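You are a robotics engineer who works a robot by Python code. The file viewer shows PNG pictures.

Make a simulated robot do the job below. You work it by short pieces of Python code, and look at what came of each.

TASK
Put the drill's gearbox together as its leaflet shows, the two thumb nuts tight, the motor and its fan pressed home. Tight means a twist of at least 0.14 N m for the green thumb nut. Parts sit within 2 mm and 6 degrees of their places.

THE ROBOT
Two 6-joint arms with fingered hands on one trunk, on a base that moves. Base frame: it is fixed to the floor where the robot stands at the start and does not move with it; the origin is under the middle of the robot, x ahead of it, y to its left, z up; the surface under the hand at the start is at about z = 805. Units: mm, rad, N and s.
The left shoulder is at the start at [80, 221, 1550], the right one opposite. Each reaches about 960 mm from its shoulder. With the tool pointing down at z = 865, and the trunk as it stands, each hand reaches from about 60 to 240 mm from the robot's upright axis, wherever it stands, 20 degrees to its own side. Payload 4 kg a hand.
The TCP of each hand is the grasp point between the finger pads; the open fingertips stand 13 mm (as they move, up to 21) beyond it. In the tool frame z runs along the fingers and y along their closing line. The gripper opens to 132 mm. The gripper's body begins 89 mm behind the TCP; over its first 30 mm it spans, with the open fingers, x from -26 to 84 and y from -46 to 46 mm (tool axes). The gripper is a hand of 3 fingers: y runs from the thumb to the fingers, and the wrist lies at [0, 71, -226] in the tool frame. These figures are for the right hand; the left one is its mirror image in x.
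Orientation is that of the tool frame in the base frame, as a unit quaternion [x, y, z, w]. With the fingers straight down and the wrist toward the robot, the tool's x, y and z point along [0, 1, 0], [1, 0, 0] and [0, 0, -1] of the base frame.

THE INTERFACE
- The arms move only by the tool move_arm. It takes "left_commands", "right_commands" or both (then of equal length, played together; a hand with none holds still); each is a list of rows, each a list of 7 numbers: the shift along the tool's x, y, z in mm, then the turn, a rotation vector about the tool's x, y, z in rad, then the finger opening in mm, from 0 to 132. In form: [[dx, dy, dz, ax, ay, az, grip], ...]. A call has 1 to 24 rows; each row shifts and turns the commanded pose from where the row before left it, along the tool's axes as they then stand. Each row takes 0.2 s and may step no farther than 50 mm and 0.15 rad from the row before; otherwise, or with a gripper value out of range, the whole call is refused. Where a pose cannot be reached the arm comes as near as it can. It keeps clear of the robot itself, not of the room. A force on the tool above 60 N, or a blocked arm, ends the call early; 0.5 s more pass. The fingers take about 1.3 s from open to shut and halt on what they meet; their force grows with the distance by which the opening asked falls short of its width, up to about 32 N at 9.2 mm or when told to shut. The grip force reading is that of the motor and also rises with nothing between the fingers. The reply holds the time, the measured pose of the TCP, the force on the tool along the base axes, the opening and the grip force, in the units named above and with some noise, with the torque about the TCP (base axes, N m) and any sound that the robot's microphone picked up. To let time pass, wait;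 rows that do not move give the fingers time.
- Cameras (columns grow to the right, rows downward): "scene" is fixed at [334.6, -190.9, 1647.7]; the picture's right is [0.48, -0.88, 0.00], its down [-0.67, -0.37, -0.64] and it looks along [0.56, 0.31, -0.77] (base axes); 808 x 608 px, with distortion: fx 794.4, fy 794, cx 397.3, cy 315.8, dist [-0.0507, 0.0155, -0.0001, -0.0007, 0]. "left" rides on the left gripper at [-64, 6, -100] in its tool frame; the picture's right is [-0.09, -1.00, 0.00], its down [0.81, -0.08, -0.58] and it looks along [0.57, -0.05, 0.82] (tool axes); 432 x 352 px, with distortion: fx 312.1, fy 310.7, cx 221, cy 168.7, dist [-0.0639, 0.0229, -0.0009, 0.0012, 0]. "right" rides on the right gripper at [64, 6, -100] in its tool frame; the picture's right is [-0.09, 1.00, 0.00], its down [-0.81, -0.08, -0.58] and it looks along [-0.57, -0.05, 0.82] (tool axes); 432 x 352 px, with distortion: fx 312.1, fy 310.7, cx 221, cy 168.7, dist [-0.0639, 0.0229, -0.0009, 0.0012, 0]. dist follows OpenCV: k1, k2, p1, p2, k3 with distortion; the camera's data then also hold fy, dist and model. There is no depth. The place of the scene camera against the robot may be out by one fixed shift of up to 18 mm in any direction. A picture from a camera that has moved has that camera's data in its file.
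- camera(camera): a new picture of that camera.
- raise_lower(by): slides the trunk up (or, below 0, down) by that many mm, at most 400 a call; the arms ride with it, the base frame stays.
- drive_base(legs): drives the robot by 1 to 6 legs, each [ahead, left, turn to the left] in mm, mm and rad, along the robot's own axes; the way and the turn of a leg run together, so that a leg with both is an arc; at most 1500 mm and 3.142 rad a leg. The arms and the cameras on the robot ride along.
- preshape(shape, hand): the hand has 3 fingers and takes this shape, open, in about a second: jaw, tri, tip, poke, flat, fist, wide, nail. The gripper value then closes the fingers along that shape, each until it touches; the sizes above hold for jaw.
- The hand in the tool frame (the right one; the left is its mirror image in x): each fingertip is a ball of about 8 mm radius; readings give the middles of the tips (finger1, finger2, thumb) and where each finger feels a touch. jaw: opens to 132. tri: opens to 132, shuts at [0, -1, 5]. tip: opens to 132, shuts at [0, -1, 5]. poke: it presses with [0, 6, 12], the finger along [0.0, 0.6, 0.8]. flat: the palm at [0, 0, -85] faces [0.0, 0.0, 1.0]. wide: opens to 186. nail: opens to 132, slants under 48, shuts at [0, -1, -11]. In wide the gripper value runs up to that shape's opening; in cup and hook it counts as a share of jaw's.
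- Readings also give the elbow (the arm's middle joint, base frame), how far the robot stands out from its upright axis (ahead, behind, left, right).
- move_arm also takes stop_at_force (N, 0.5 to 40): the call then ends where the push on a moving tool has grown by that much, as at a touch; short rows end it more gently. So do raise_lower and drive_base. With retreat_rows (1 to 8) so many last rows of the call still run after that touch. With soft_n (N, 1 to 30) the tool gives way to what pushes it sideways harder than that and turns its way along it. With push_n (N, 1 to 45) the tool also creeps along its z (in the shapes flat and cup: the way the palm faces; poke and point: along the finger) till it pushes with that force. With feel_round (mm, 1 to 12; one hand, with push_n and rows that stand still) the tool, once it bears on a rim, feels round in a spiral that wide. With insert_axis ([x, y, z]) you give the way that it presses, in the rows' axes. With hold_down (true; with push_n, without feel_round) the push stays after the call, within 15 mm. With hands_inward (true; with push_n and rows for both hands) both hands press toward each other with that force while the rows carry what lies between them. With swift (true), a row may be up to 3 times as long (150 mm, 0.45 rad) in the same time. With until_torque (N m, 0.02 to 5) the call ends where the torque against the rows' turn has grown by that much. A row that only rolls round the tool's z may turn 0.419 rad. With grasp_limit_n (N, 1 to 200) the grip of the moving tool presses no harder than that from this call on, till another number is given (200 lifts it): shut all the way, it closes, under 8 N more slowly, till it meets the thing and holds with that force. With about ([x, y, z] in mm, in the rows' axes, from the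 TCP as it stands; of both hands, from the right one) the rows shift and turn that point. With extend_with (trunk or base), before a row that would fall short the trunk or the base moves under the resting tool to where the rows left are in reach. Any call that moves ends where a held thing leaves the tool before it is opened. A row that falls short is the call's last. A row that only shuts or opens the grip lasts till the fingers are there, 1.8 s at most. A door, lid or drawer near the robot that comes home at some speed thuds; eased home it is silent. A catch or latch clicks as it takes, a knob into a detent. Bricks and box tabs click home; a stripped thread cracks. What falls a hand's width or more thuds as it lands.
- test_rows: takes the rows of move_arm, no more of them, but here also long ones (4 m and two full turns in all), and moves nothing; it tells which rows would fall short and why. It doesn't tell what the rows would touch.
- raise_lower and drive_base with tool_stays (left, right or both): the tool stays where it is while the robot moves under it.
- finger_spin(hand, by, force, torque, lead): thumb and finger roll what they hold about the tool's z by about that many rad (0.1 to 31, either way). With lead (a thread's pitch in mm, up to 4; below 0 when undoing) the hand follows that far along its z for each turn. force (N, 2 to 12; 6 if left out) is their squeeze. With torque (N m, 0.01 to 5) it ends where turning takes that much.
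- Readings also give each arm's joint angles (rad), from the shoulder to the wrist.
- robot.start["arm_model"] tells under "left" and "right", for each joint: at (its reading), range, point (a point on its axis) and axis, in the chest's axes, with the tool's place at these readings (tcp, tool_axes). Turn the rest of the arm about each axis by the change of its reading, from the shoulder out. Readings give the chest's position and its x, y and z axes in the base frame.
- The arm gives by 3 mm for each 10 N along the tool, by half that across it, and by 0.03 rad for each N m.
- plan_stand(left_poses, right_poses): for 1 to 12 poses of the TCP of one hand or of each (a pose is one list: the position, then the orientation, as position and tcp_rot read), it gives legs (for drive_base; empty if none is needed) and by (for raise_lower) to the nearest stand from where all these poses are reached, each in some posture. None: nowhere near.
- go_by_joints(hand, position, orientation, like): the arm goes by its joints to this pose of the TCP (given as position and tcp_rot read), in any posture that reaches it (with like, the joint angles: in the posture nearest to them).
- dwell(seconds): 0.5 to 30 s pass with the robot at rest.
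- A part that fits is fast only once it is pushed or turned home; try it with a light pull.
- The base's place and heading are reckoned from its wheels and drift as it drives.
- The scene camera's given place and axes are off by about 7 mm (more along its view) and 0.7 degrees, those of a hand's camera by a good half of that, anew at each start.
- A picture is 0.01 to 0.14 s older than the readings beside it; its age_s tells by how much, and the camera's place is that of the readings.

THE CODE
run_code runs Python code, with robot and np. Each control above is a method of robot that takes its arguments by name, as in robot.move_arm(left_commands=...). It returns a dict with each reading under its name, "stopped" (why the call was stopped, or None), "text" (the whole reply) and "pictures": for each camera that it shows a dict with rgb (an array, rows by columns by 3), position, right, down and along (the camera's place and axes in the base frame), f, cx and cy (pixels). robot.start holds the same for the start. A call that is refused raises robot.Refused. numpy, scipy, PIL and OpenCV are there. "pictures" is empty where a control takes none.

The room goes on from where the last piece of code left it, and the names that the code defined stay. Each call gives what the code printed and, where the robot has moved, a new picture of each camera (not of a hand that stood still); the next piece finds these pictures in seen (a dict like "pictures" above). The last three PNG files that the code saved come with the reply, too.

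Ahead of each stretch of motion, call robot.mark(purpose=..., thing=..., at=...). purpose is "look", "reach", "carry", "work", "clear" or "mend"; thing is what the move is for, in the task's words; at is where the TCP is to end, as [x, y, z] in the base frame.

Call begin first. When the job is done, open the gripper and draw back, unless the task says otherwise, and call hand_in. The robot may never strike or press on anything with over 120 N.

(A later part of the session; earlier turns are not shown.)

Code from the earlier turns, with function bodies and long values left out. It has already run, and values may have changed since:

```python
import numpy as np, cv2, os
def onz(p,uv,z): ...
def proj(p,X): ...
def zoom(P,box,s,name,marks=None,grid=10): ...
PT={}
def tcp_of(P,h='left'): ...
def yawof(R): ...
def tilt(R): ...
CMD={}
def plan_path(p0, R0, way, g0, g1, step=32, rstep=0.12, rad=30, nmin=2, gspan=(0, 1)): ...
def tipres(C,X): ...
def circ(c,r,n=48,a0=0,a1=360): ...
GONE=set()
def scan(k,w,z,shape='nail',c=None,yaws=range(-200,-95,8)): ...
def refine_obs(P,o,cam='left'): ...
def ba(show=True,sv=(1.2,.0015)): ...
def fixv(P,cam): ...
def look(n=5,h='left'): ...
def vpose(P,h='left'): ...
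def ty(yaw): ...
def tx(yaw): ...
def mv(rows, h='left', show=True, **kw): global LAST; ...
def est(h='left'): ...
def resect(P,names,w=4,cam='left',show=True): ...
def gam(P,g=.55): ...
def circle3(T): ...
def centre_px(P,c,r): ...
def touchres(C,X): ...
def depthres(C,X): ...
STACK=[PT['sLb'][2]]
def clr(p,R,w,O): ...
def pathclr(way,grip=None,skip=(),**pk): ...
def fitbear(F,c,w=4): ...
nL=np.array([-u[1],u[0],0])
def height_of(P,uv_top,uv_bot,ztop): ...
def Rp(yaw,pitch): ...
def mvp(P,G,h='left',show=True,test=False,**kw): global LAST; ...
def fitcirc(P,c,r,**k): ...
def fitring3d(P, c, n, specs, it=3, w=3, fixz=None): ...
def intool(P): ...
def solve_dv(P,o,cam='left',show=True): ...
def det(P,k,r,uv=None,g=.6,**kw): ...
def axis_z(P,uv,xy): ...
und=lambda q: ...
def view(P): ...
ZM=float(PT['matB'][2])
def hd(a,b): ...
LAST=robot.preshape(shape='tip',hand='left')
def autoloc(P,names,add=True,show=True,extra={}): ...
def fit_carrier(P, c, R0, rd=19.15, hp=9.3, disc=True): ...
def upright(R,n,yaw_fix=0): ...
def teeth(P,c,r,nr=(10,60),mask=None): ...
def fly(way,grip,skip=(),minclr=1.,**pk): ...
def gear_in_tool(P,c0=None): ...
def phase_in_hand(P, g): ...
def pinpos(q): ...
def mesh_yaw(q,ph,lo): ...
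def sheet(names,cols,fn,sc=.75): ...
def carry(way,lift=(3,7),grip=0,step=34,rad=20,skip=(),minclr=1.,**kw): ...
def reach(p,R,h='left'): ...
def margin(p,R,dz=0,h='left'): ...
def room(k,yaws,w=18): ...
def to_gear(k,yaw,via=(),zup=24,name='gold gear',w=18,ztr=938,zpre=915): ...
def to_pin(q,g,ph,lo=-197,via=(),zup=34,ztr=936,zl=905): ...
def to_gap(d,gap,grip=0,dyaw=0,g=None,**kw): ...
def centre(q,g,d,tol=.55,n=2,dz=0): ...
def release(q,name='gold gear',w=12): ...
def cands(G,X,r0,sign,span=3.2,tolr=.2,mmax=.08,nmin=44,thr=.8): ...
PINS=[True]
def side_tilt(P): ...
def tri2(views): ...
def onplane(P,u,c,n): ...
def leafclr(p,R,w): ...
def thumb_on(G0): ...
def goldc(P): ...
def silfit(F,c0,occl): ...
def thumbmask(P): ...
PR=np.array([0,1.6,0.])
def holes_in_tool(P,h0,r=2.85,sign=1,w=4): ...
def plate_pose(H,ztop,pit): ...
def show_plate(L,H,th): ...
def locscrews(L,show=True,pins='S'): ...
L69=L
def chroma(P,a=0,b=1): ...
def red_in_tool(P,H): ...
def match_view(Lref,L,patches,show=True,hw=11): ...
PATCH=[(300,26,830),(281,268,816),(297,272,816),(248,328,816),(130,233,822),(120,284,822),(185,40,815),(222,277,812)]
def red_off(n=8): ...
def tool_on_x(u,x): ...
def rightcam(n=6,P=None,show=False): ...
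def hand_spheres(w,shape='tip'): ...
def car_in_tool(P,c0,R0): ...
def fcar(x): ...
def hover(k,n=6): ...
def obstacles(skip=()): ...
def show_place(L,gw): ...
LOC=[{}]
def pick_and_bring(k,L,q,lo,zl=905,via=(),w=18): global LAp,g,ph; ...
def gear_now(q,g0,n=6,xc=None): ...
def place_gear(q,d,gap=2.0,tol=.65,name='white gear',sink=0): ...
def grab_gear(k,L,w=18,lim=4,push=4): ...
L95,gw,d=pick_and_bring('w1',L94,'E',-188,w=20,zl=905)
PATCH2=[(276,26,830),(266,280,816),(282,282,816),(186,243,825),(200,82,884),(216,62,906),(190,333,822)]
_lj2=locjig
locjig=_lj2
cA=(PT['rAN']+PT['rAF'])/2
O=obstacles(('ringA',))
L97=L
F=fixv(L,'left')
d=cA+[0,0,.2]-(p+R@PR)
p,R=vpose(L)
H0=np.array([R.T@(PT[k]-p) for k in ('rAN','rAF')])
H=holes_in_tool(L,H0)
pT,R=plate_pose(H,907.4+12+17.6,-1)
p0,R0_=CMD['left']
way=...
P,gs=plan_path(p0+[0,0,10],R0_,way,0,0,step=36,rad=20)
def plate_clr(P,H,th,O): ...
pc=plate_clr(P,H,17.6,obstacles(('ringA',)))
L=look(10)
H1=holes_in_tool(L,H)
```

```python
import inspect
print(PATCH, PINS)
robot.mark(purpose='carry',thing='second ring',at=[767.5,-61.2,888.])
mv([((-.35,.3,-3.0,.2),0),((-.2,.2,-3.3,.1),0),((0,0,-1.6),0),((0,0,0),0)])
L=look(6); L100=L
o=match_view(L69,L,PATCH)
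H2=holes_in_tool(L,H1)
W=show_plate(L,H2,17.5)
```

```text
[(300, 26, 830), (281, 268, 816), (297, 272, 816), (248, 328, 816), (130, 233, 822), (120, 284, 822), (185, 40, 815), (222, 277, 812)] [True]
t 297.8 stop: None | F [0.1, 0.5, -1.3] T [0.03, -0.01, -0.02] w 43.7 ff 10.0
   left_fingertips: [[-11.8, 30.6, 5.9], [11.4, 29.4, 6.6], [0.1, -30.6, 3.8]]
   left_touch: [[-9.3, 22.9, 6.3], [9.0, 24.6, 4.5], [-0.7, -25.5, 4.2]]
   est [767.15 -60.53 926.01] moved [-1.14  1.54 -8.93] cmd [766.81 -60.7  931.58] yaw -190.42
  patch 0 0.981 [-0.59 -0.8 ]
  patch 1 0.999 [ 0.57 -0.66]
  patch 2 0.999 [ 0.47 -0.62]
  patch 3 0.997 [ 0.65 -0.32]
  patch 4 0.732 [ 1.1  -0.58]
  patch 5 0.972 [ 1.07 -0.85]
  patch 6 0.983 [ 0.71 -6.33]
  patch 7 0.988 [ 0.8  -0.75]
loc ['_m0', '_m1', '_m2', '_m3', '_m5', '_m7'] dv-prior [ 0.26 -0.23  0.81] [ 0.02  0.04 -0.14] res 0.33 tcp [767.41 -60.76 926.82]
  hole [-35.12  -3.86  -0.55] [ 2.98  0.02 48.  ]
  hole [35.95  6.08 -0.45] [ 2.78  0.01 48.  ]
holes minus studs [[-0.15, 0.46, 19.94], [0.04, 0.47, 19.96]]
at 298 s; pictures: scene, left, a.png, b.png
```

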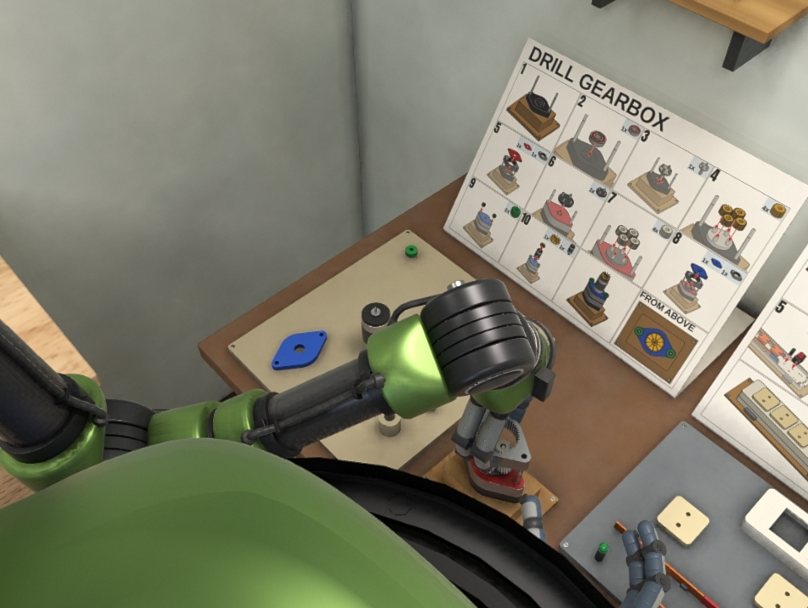

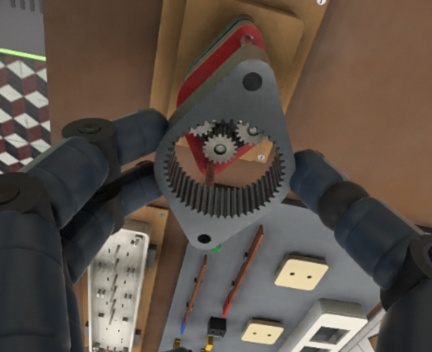

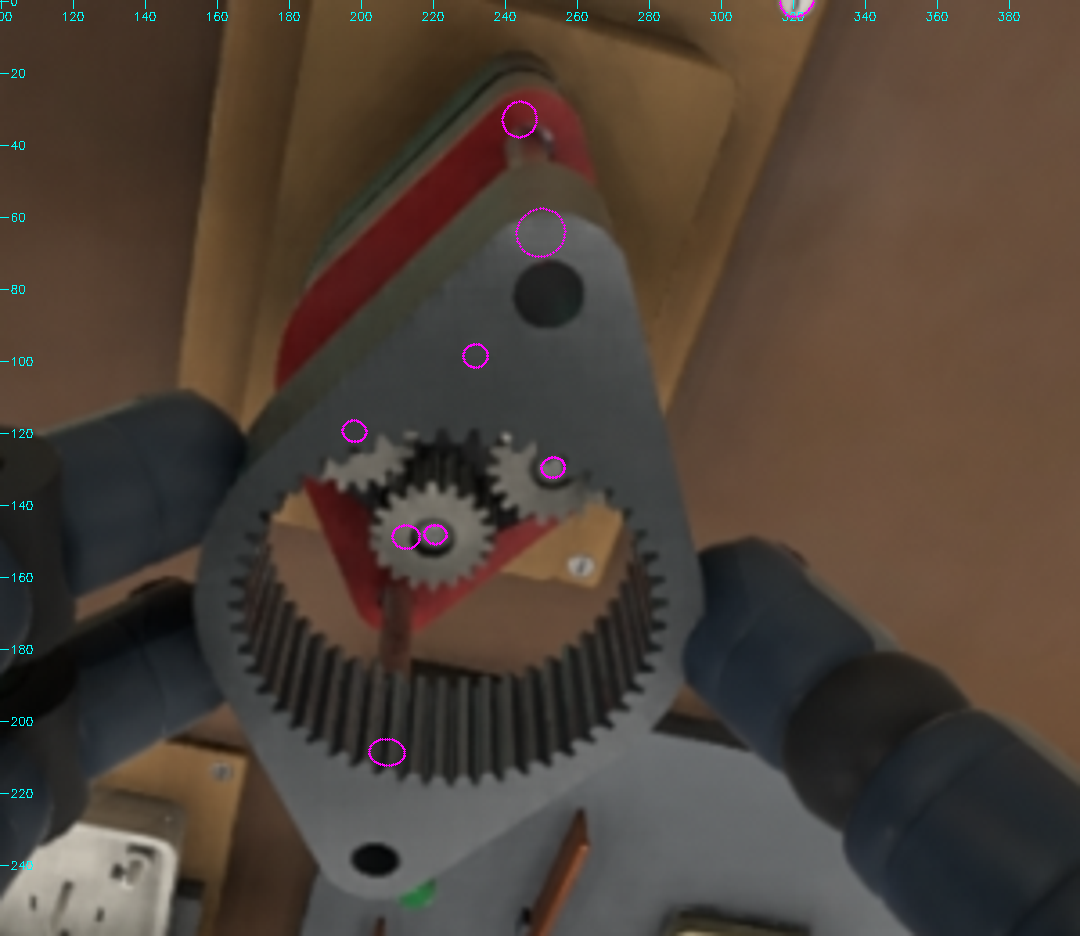

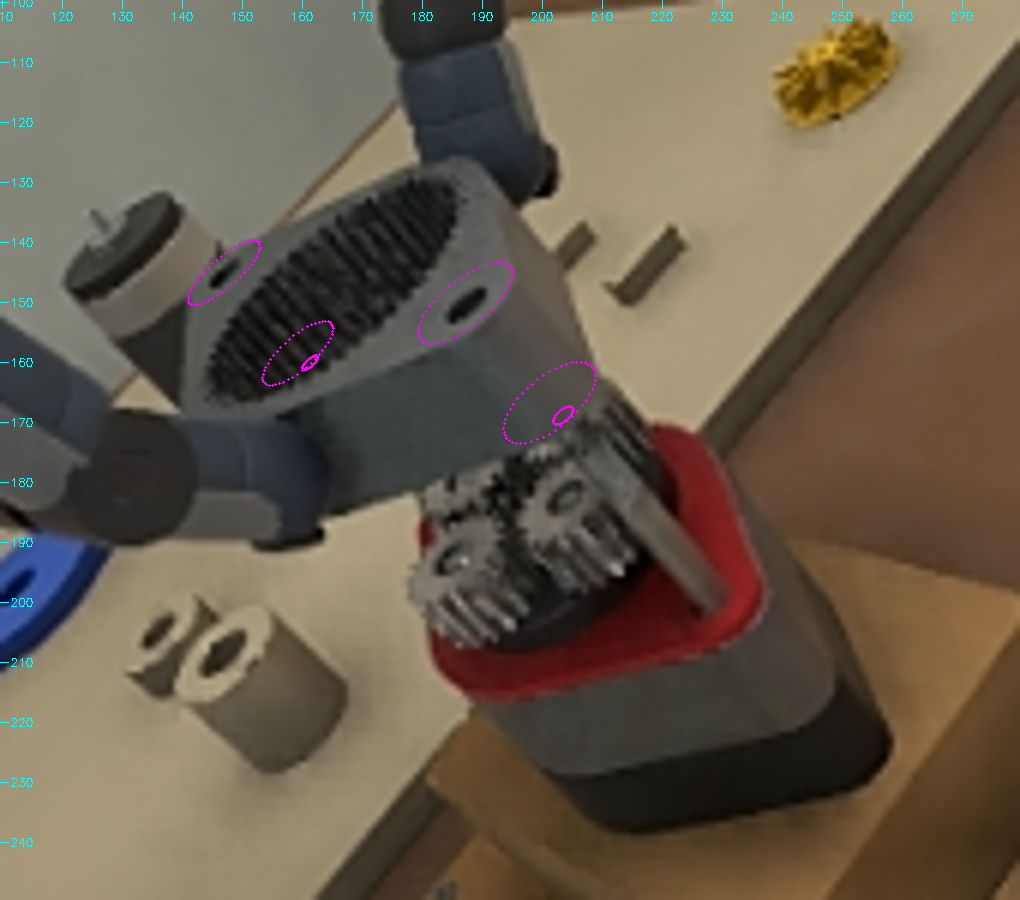

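```python
r=mv([((0.05,-.3,-1.5),0),((0,0,-3),0),((0,0,-4),0),((0,0,-5),0),((0,0,-5),0),((0,0,-3),0),((0,0,-2),0),((0,0,-2),0),((0,0,-3),0),((0,0,-4),0),((0,0,-4),0),((0,0,-2),0),((0,0,-1.5),0),((0,0,-1.5),0)],stop_at_force=4)
L=look(6); L101=L
H2=holes_in_tool(L,H1)
W=show_plate(L,H2,17.5)
```

```text
t 301.3 stop: stopped in row 14 (left hand): the force on the tool changed by as much as was asked; the commanded pose now lies on the row's line, as far along as the tool got | F [1.0, 1.8, 11.9] T [-0.01, -0.25, 0.75] w 41.0 ff 10.2
   left_fingertips: [[-11.9, 27.7, 5.1], [12.4, 26.8, 4.5], [0.9, -28.8, 3.1]]
   stopped in row 14 (left hand): the force on the tool changed by as much as was asked; the commanded pose now lies on the row's line, as far along as the tool got
   est [767.96 -61.79 893.21] moved [  0.8   -1.26 -32.8 ] cmd [767.96 -61.79 893.21] yaw -189.75
  hole [-36.52  -5.7   -0.55] [ 2.91  0.09 42.  ]
  hole [31.88  6.18 -0.45] [ 2.84  0.04 48.  ]
holes minus studs [[1.97, 0.64, -13.91], [1.67, 3.29, -13.47]]
at 301 s; pictures: scene, left, a.png, b.png
```

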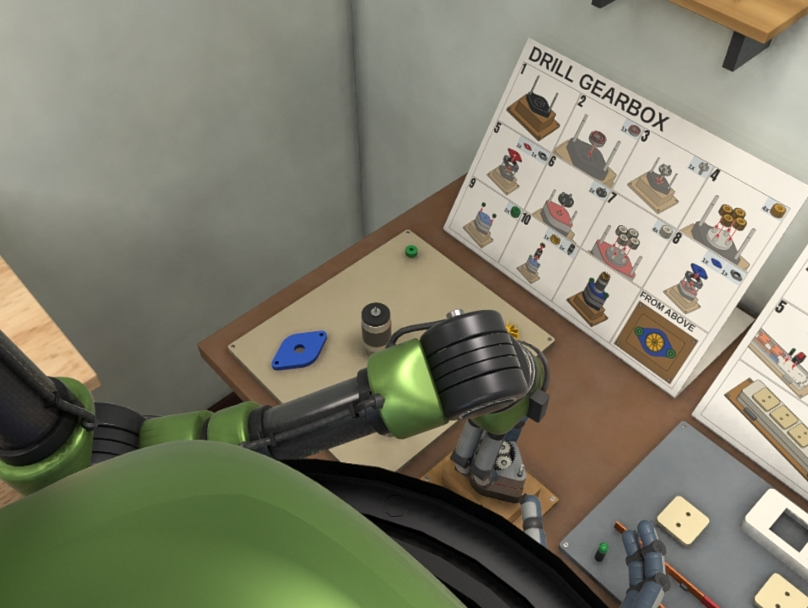

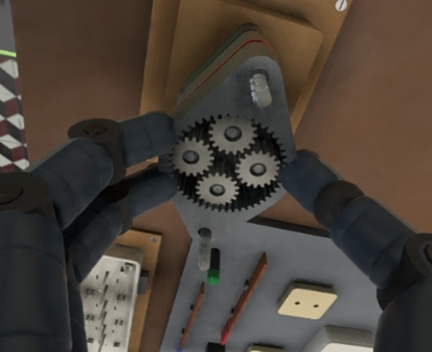

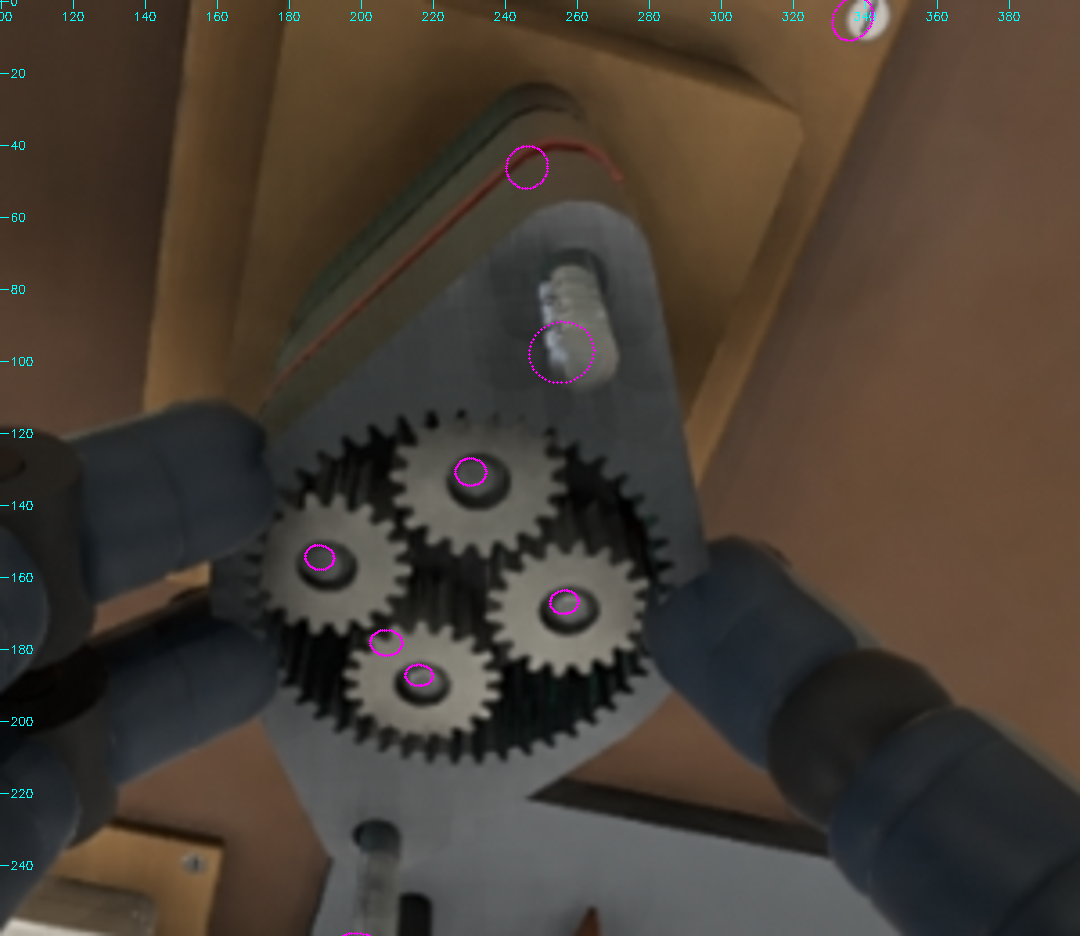

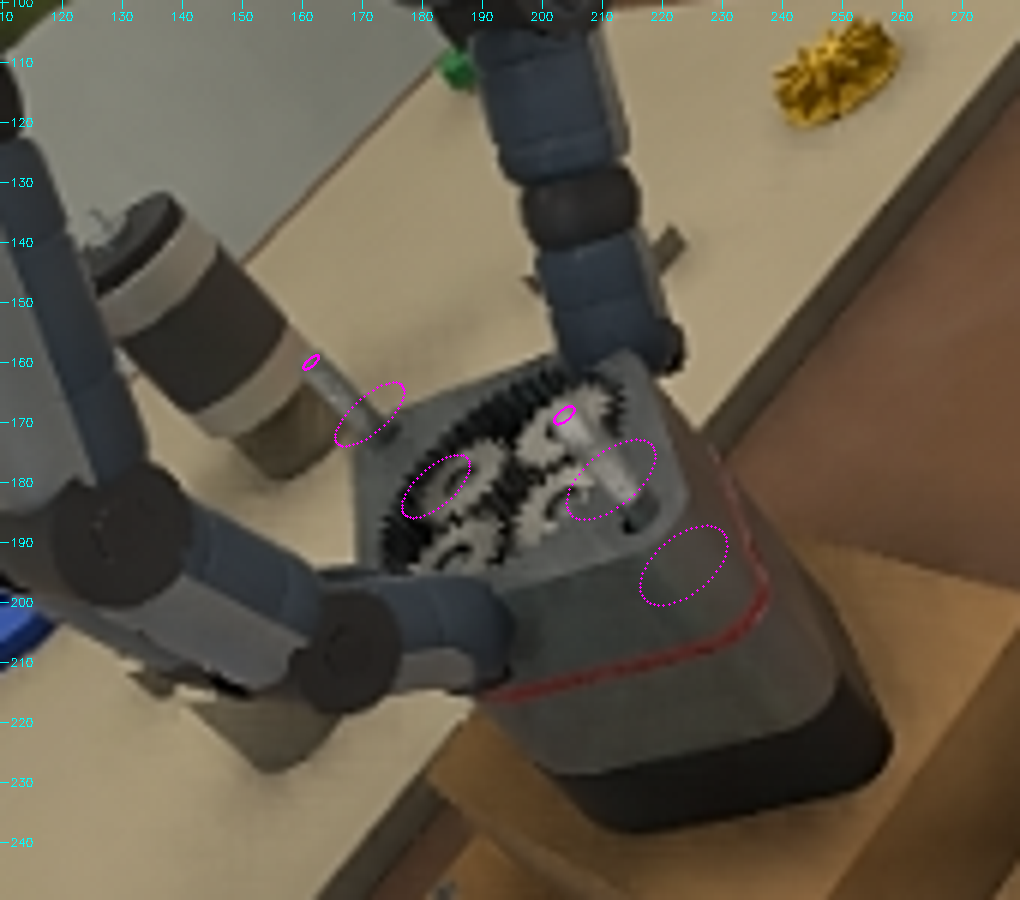

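```python
Q=rightcam(8)
L=L101
o=match_view(L69,L,PATCH)
F=fixv(L,'left')
zs=(888.4,870.8)
zoom(Q,(150,140,260,245),9,'/tmp/b.png',marks=[proj(Q,circ(np.r_[PT[k][:2],z],r)) for k in ('sLt','sRt') for z,r in ((888.4,6.9),(888.4,2.85),(870.8,6.9))],grid=10)
zoom(F,(140,0,320,260),4,'/tmp/a.png',marks=[proj(F,circ(np.r_[PT[k][:2],z],r)) for k in ('sLt','sRt') for z,r in ((888.4,6.9),(888.4,2.85),(870.8,6.9),(907.4,2.4))],grid=20)
```

```text
patch 0 0.978 [4.68 0.45]
  patch 1 0.997 [4.09 2.04]
  patch 4 0.746 [3.89 1.32]
  patch 5 0.958 [ 3.94 -0.01]
  patch 6 0.984 [ 3.38 -8.67]
  patch 7 0.986 [4.05 1.4 ]
loc ['_m0', '_m1', '_m2', '_m5', '_m7'] dv-prior [-1.04  0.14 -0.88] [ 0.09  0.31 -0.35] res 1.18 tcp [766.92 -61.65 892.34]
at 301 s; pictures: b.png, a.png
```

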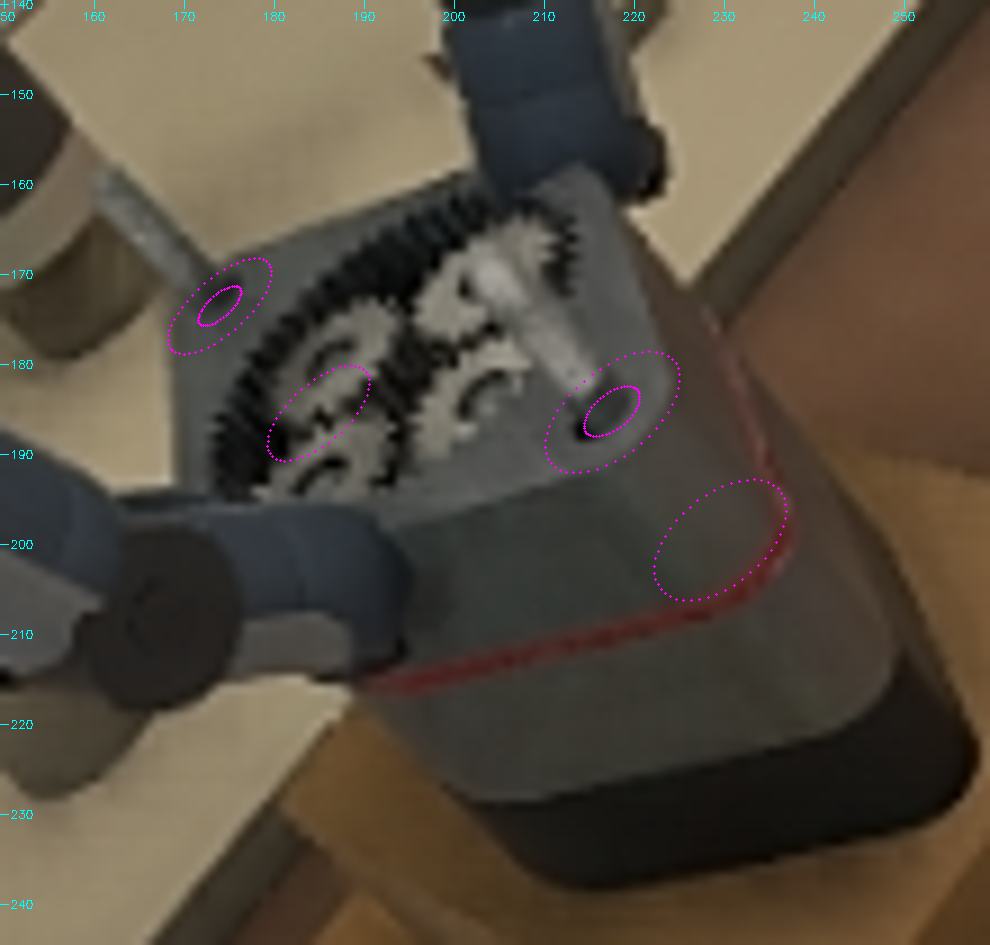

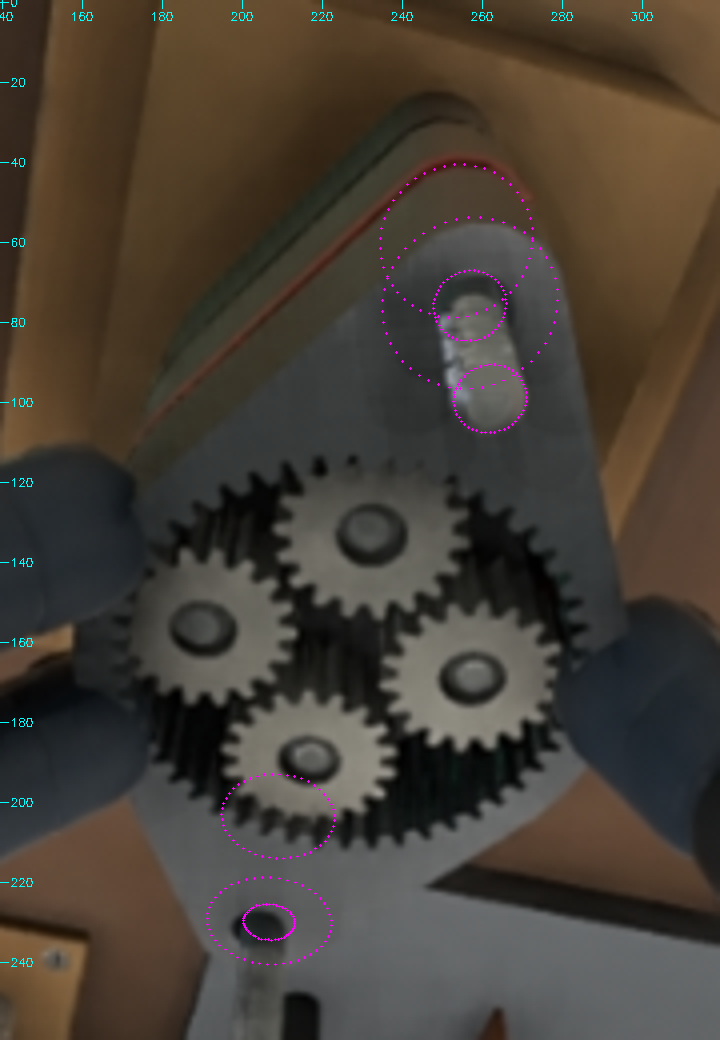

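```python
import linecache
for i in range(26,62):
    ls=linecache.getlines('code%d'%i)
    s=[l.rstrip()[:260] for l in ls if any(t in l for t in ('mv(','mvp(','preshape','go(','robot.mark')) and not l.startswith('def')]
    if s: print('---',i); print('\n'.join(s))
for n in ('L9','L10','L11','L12','L14','L15','L16','L17','L18','L19','L20','L21','L22','L23','L24','L25','L26','L27','L28','L29'):
    P=globals()[n]; p,R=tcp_of(P,'left'); print(n,np.round(p,1),round(yawof(R),1),tilt(R),P.get('tips',np.zeros(1)).tolist())
```

```text
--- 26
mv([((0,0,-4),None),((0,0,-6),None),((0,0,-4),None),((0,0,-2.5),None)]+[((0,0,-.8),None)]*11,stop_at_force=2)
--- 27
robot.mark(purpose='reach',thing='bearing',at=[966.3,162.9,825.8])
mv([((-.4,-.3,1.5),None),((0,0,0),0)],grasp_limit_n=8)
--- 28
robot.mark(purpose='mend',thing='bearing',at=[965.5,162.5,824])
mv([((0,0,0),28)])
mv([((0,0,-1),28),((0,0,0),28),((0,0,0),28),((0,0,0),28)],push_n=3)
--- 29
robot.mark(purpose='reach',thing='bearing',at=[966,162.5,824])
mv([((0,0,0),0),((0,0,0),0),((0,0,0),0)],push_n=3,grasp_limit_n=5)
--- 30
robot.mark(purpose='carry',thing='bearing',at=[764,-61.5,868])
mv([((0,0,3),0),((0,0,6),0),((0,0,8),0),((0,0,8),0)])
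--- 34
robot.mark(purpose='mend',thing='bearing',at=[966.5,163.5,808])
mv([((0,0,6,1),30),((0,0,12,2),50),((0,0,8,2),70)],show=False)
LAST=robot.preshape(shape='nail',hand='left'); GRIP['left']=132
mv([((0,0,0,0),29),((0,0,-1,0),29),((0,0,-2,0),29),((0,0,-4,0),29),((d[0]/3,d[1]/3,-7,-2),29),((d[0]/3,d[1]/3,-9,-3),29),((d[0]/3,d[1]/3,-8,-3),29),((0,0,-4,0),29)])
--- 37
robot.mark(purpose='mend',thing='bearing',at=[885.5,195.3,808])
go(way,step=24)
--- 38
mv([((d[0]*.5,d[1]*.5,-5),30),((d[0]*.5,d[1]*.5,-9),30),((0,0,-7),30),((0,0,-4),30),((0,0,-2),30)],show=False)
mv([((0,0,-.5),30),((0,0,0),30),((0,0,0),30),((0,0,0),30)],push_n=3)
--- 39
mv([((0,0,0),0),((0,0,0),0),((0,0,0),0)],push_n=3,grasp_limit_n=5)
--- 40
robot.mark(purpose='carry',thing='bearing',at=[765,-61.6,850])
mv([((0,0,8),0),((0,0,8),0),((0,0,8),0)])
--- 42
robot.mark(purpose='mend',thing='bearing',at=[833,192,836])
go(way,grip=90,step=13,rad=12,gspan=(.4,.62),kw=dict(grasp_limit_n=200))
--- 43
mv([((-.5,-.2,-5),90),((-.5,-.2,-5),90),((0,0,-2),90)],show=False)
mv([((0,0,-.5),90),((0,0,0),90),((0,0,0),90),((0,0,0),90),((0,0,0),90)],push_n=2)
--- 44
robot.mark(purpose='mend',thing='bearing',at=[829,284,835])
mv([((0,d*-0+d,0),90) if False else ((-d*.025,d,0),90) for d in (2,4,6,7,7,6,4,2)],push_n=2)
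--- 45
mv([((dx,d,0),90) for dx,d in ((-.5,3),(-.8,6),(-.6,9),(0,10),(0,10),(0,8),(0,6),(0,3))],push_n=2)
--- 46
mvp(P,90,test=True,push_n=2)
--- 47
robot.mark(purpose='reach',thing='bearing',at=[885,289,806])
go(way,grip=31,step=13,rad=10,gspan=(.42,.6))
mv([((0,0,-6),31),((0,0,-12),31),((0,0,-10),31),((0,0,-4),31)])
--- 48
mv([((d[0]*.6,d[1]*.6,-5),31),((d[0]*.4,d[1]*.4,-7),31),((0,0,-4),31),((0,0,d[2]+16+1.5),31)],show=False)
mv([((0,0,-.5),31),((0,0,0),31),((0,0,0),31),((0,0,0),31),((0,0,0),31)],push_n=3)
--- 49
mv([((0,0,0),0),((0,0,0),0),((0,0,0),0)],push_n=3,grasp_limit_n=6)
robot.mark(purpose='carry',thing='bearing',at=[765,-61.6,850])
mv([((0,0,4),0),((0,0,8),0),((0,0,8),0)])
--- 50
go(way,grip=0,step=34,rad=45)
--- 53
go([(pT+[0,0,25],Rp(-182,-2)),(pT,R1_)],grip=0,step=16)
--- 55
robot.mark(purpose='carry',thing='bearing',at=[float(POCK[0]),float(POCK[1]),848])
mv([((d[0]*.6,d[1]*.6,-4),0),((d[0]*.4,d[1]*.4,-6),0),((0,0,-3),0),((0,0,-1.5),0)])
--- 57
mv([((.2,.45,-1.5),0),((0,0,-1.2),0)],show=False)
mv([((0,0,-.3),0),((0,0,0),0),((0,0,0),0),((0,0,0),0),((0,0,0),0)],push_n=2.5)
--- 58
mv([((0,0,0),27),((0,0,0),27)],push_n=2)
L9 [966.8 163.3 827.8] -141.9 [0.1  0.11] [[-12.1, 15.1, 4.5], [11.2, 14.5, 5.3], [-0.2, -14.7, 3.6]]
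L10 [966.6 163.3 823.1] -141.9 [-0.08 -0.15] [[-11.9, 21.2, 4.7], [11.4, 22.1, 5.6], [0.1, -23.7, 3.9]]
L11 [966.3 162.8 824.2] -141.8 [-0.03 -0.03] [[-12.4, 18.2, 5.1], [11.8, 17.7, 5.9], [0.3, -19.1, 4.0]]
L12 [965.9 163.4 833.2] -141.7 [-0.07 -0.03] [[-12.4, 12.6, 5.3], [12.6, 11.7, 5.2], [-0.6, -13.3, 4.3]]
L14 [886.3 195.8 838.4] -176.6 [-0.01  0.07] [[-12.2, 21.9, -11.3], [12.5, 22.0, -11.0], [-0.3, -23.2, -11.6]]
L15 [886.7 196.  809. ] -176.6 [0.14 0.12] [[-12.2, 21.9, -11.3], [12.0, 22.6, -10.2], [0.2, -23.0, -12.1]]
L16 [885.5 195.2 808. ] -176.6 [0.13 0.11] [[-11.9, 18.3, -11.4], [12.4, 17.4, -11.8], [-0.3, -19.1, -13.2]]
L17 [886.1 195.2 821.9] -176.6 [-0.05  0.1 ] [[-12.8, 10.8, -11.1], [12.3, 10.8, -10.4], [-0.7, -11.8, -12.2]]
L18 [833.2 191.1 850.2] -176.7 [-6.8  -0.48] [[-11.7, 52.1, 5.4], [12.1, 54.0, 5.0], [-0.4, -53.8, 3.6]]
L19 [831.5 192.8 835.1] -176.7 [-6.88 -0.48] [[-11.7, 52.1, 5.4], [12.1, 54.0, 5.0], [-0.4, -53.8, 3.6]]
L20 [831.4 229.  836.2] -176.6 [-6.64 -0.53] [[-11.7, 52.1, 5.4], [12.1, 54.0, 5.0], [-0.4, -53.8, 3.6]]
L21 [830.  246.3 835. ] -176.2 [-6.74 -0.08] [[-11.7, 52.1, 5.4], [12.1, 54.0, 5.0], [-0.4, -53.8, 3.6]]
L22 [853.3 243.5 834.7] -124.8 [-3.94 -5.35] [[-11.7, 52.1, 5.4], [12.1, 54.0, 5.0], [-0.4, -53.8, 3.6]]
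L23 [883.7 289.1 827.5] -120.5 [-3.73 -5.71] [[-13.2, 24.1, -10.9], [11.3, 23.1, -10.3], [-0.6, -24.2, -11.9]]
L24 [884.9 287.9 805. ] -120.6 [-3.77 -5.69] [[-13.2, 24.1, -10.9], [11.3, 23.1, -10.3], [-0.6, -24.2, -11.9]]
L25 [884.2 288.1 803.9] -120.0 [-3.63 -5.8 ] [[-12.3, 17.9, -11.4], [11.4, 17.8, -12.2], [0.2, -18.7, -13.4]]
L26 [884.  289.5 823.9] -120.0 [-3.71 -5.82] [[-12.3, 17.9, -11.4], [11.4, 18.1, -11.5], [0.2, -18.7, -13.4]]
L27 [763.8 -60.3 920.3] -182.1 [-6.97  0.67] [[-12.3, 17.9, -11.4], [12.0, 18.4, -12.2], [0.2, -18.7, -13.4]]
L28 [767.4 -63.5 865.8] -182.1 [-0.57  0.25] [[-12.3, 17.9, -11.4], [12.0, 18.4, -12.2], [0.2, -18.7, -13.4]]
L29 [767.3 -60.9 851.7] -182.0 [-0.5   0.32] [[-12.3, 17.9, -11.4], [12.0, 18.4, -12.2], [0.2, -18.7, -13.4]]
at 301 s; pictures: none, as the robot has not moved
```

```python
print(STACK)
PINS[0]=False
v=PT['blueF']-PT['blueN']; ax=np.degrees(np.arctan2(v[1],v[0])); yawB=ax-90; print(ax,yawB)
cB_=(PT['blueF']+PT['blueN'])/2
R=Rp(yawB,0); pT=cB_-R@np.array([0,3.,0]); pT[2]=ZM+14.3
print(pT,[margin(pT+[0,0,z],R) for z in (0,24,60,110)],[margin(pT+np.r_[nL[:2]*52,z],Rp(yawB,-5)) for z in (0,24,60,110)])
O=obstacles(('blue',)); print(O)
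print([clr(pT+[0,0,z],R,60,O) for z in (0,24,60)])
```

```text
[np.float64(851.0360404818665)]
-21.23957250696433 -111.23957250696432
[828.76 243.62 823.78] [0.38, 0.33, 0.24, 0.13] [0.46, 0.4, 0.31, 0.19]
[('nutA', array([1054.69,  194.95]), 9, 821.4820503458092), ('nutB', array([832.18,  49.9 ]), 9, 821.4820503458092), ('motor', array([878.43, 151.21]), 17.6, 888.4820503458092), ('motor', array([878.43, 151.21]), 2, 896.4820503458092), ('fan', array([983.72,  13.41]), 16, 820.4820503458092), ('stud', array([777.8 , -27.41]), 2.6, np.float64(907.3990455710741)), ('stud', array([754.8 , -95.45]), 2.6, np.float64(907.384919638813)), ('cupS', array([782. ,  79.7]), 13.6, 834.5), ('cupM', array([878.43, 151.21]), 14, 830), ('cupD', array([803.14, 140.88]), 13.6, 821.0)]
[(36.1, 'cupD'), (38.9, 'motor'), (44.6, 'motor')]
at 301 s; pictures: none, as the robot has not moved
```

```python
robot.mark(purpose='clear',thing='second ring',at=[767.5,-61.5,935.])
mv([((0,0,2.5),60),((0,0,6),60)],grasp_limit_n=200)
robot.mark(purpose='reach',thing='blue plate',at=[float(x) for x in pT])
p0,R0_=CMD['left']
way=[(np.r_[p0[:2],938],R0_),(np.r_[778,20,938],Rp(-172,0)),(np.r_[808,190,915],Rp(-126,0)),(np.r_[pT[:2],880],R),(pT+[0,0,22],R)]
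fly(way,60,skip=('blue',),step=32,rad=24)
L=look(6); L102=L
o=autoloc(L,['blueN','blueF','nutA','nutB'],add=False)
F=fixv(L,'left'); zoom(F,(0,0,432,352),2.4,'/tmp/a.png',marks=[proj(F,circ(PT[k],r)) for k in ('blueN','blueF') for r in (2.85,6.9)]+[proj(F,circ(cB_,r)) for r in (7,25.5)],grid=20)
Q=rightcam(8); zoom(Q,(130,130,280,260),7,'/tmp/b.png',grid=10)
```

```text
t 302.3 stop: None | F [0.7, -1.3, 0.7] T [0.01, 0.02, 0.01] w 60.6 ff 0.0
   left_fingertips: [[-12.4, 37.6, 4.8], [12.1, 37.7, 5.3], [0.0, -39.2, 3.9]]
   est [766.57 -61.35 897.93] moved [-1.39  0.44  4.71] cmd [767.96 -61.79 901.71] yaw -190.49
rows 17 min clearance (29.1, 'stud')
t 306.5 stop: None | F [-0.6, 0.2, -0.4] T [-0.01, 0.02, -0.01] w 60.3 ff 0.1
   left_fingertips: [[-12.4, 37.6, 4.8], [12.1, 37.7, 5.3], [0.0, -39.2, 3.9]]
tcp [825.15 245.66 841.2 ] yaw -111.27 tilt [0.02 0.39] | cmd [828.76 243.62 845.78] -111.24
loc ['blueN', 'blueF'] dv-prior [-0.45 -0.58  0.63] [-0.01 -0.   -0.01] res 0.1 tcp [824.72 244.8  841.88]
at 306 s; pictures: scene, left, a.png, b.png
```

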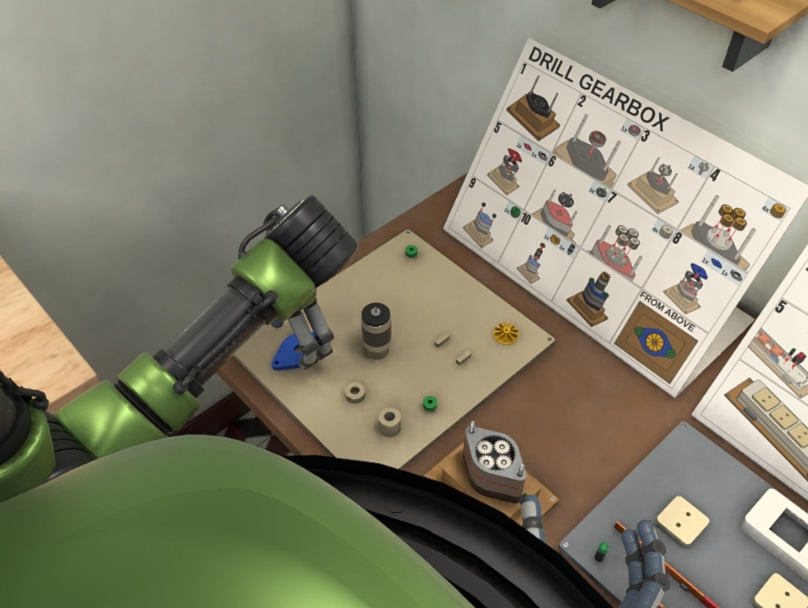

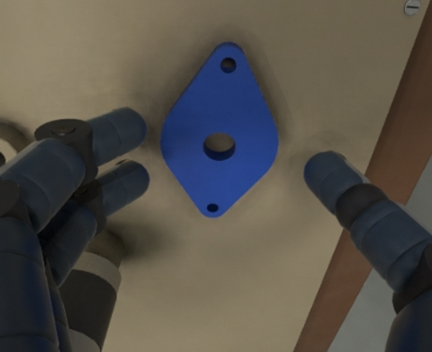

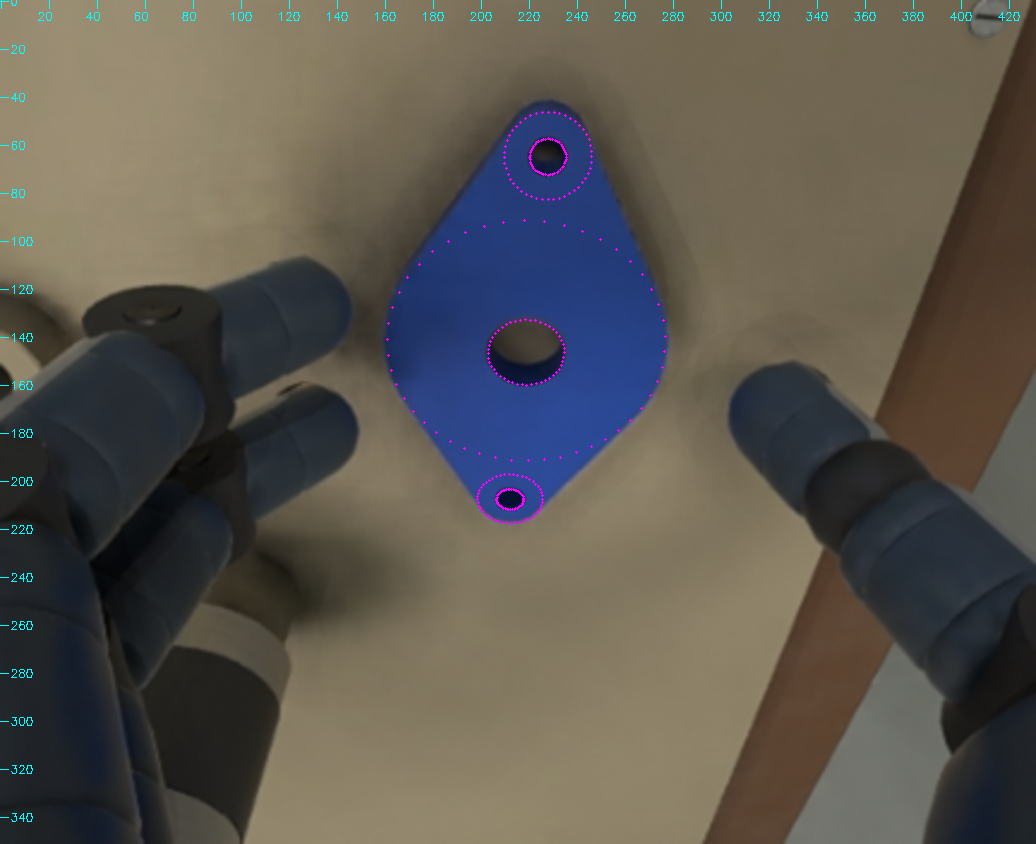

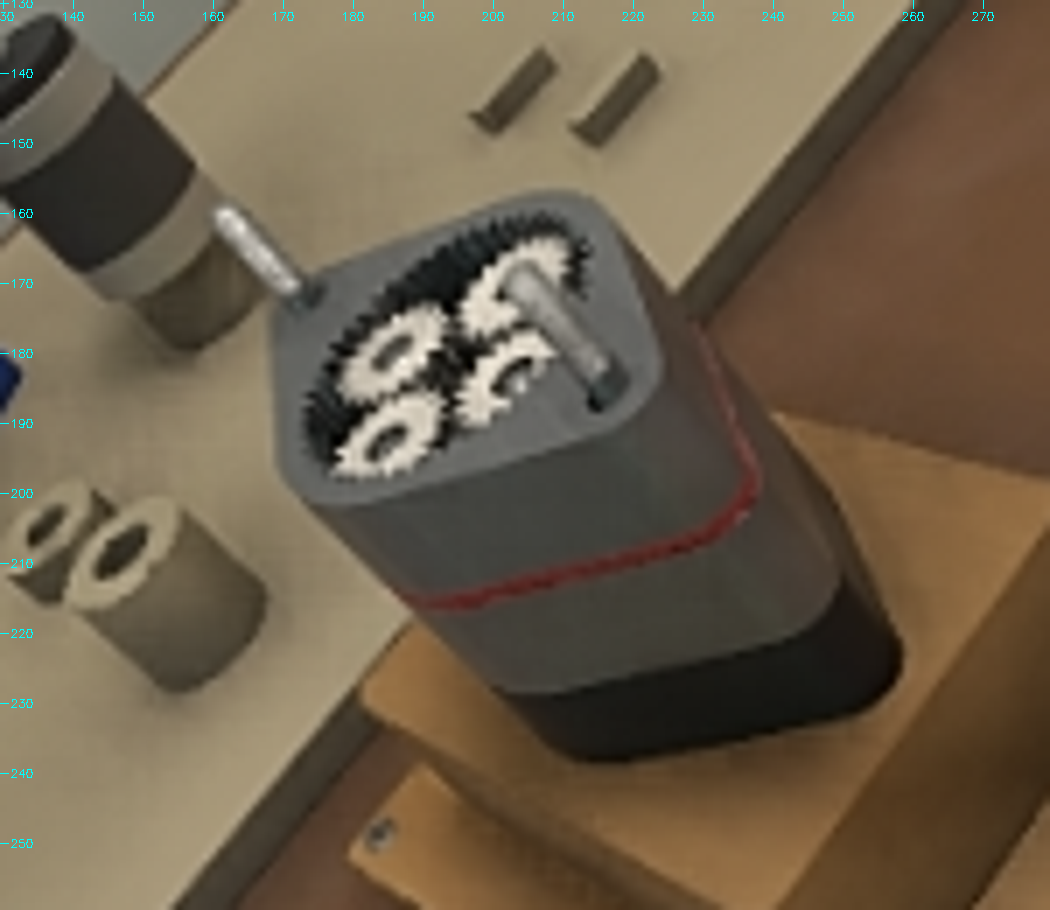

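```python
g=gam(F,1)['rgb'].astype(float); E=[]
for v in range(40,340,20):
    row=g[v,:,1]; 
    u0=int(round(np.interp(v,[0,130,265,335],[431,381,327,299]))); seg=row[u0-8:u0+9]
    if u0+9<432 and not 165<v<260:
        i=np.argmin(np.diff(seg)); E.append(onz(F,np.array([u0-8+i+.5,v]),ZM))
E=np.array(E); print(np.round(E@np.r_[nL[:2],0],1), nL, cB_[:2]@nL[:2])
p,Rv=vpose(L); d=pT-p; print(d); dz=d[2]+1.2; d[:2]*=.8; w=60
mv([((d[0]*.6,d[1]*.6,dz*.25),w),((d[0]*.4,d[1]*.4,dz*.4),w),((0,0,dz*.25),w),((0,0,dz*.1),w)],show=False)
assert not LAST['stopped'] and LAST['left_contact_force'][2]<8, LAST['text']
mv([((0,0,-.5),w),((0,0,0),w),((0,0,0),w)],push_n=2.5)
L=look(5); L103=L; o=autoloc(L,['blueN','blueF'],add=False); p,Rv=vpose(L); print('plate in tool',Rv.T@(cB_-p))
```

```text
[569.8 570.  569.8 570.1 569.9 570.2 570.1 570.6 570.8 570.3 570.5] [0.32 0.95 0.  ] 495.8136061969918
[  4.04  -1.18 -18.1 ]
t 308.7 stop: None | F [-0.8, 0.7, 4.1] T [-0.17, 0.15, -0.04] w 60.1 ff 0.1
   left_mean force: [-0.1, 0.26, 2.63]
   left_fingertips: [[-12.4, 37.6, 4.8], [12.1, 37.7, 5.3], [0.0, -39.2, 3.9]]
   left_touch: [[-11.2, 39.2, 14.0], [12.5, 38.7, 14.0], -]
   est [829.79 242.68 824.33] moved [-0.15 -1.68 -0.75] cmd [829.79 242.68 824.33] yaw -111.36
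loc ['blueN', 'blueF'] dv-prior [-1.2   1.12 -0.04] [0.01 0.01 0.  ] res 0.07 tcp [828.58 243.8  824.29]
plate in tool [0.26 3.13 7.36]
at 309 s; pictures: scene, left
```

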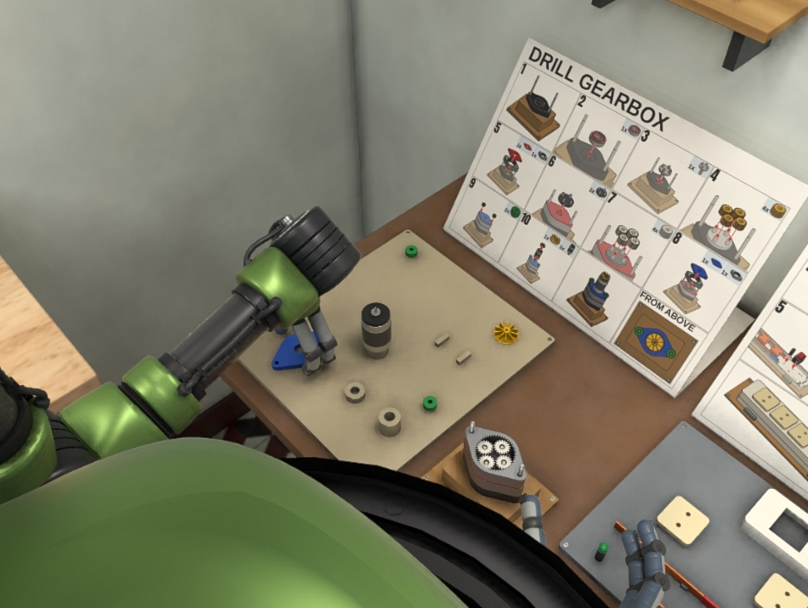

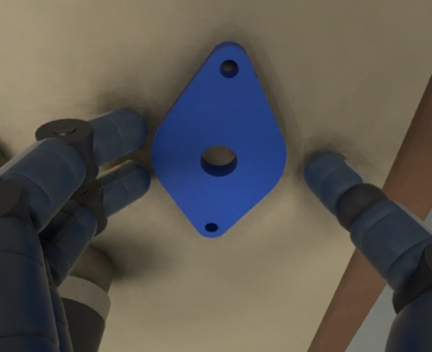

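```python
p0,R0_=CMD['left']; piv=np.array([0,39.,14.]); X0=p0+R0_@piv; dirn=-R0_[:,1].copy(); dirn[2]=0; dirn/=np.linalg.norm(dirn)
P=[]
for s,pt in ((3,0),(8,0),(15,0),(23,0),(31,-.5),(38,-2),(44,-3.7),(49,-4.8),(52,-5.3),(53.5,-5.3),(53.5,-5.3)):
    R=Rp(yawB,pt); P.append((X0+dirn*s-R@piv,R))
robot.mark(purpose='work',thing='blue plate',at=[float(x) for x in P[-1][0]])
mvp(P,60,test=True,push_n=2.5)
L=look(5); L104=L; F=fixv(L,'left'); p,Rv=vpose(L)
out=[]
for k in ('blueN','blueF'):
    X=PT[k]+dirn*49.5; cs=cands(gam(F,.7),X,2.85,1,span=4,tolr=.3,mmax=.12,nmin=38); print(k,[(np.round(c,1),round(r,2),round(m,2)) for c,r,m in cs])
    if cs: out.append(cs[0][0])
if len(out)==2:
    out=np.array(out); print('centre n',out.mean(0)@nL,'in tool',(out-p)@Rv, 'thumb n',(p+Rv@L['tips'][2])@nL,(p+L['tips']@Rv.T)[:,2]-ZM)
zoom(F,(100,0,400,260),3.6,'/tmp/a.png',grid=20)
```

```text
t 311.6 stop: None | F [-0.1, -0.8, 4.6] T [-0.19, 0.03, -0.08] w 61.2 ff 0.0
   left_fingertips: [[-12.4, 37.6, 4.8], [11.9, 39.5, 4.8], [0.0, -39.2, 3.9]]
   left_touch: [-, [11.1, 40.4, 15.0], -]
   est [848.81 294.49 820.45] moved [19.02 51.81 -3.88] cmd [848.81 294.49 820.45] yaw -111.42 tilt [-2.08 -4.87]
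blueN []
blueF []
at 312 s; pictures: scene, left, a.png
```

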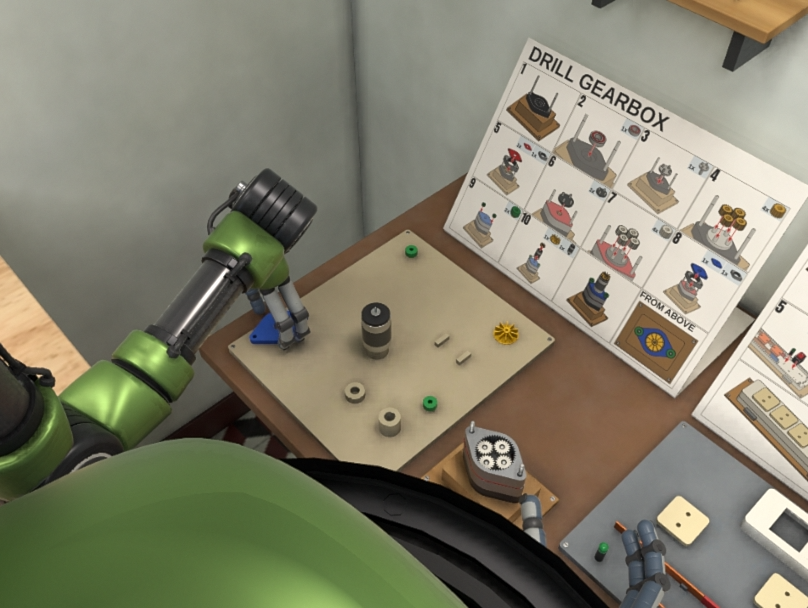

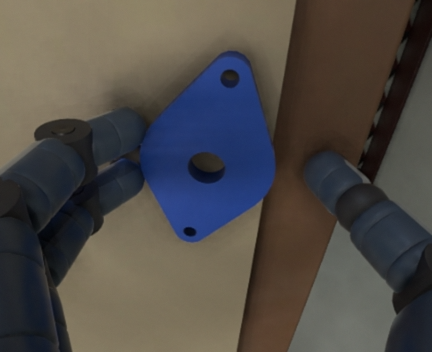

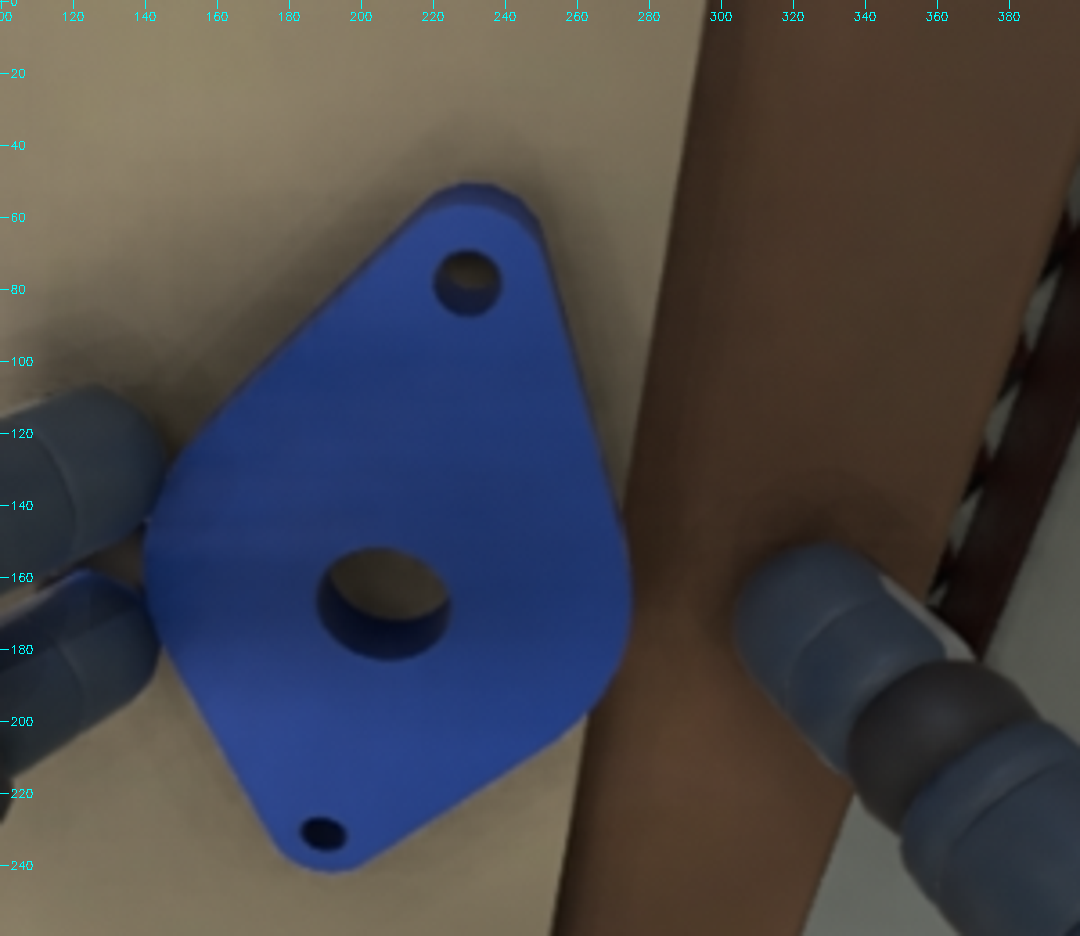

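```python
G=gam(F,.7); out=[]
for uv in ((229.5,78.3),(189.5,231.3)):
    X=onz(F,np.array(uv),816.9); c,r,m,e=fitcirc(G,X,2.85,w=3,sign=1,thr=1.5,it=3); print(c,r,m,len(e)); out.append(c)
out=np.array(out); v=out[1]-out[0]; print('axis',np.degrees(np.arctan2(v[1],v[0])),np.linalg.norm(v))
print('centre n',out.mean(0)@nL,'in tool',(out-p)@Rv,(out.mean(0)-p)@Rv, 'thumb n',(p+Rv@L['tips'][2])@nL,(p+L['tips']@Rv.T)[:,2]-ZM)
print(np.linalg.norm((p+L['tips']@Rv.T-out.mean(0))[:,:2],axis=1))
```

```text
[816.1 303.9 816.9] 2.9732128094008194 0.02877193074542106 48
[878.94 268.64 816.9 ] 2.8057446808240805 0.035300499563811094 48
axis -29.30005693898484 72.05748403183958
centre n 545.2377863860006 in tool [[-33.88   2.84   3.92]
 [ 37.5   12.68   4.63]] [1.81 7.76 4.28] thumb n 592.0657872822594 [9.69 9.8  3.46]
[32.98 33.22 46.83]
at 312 s; pictures: none, as the robot has not moved
```

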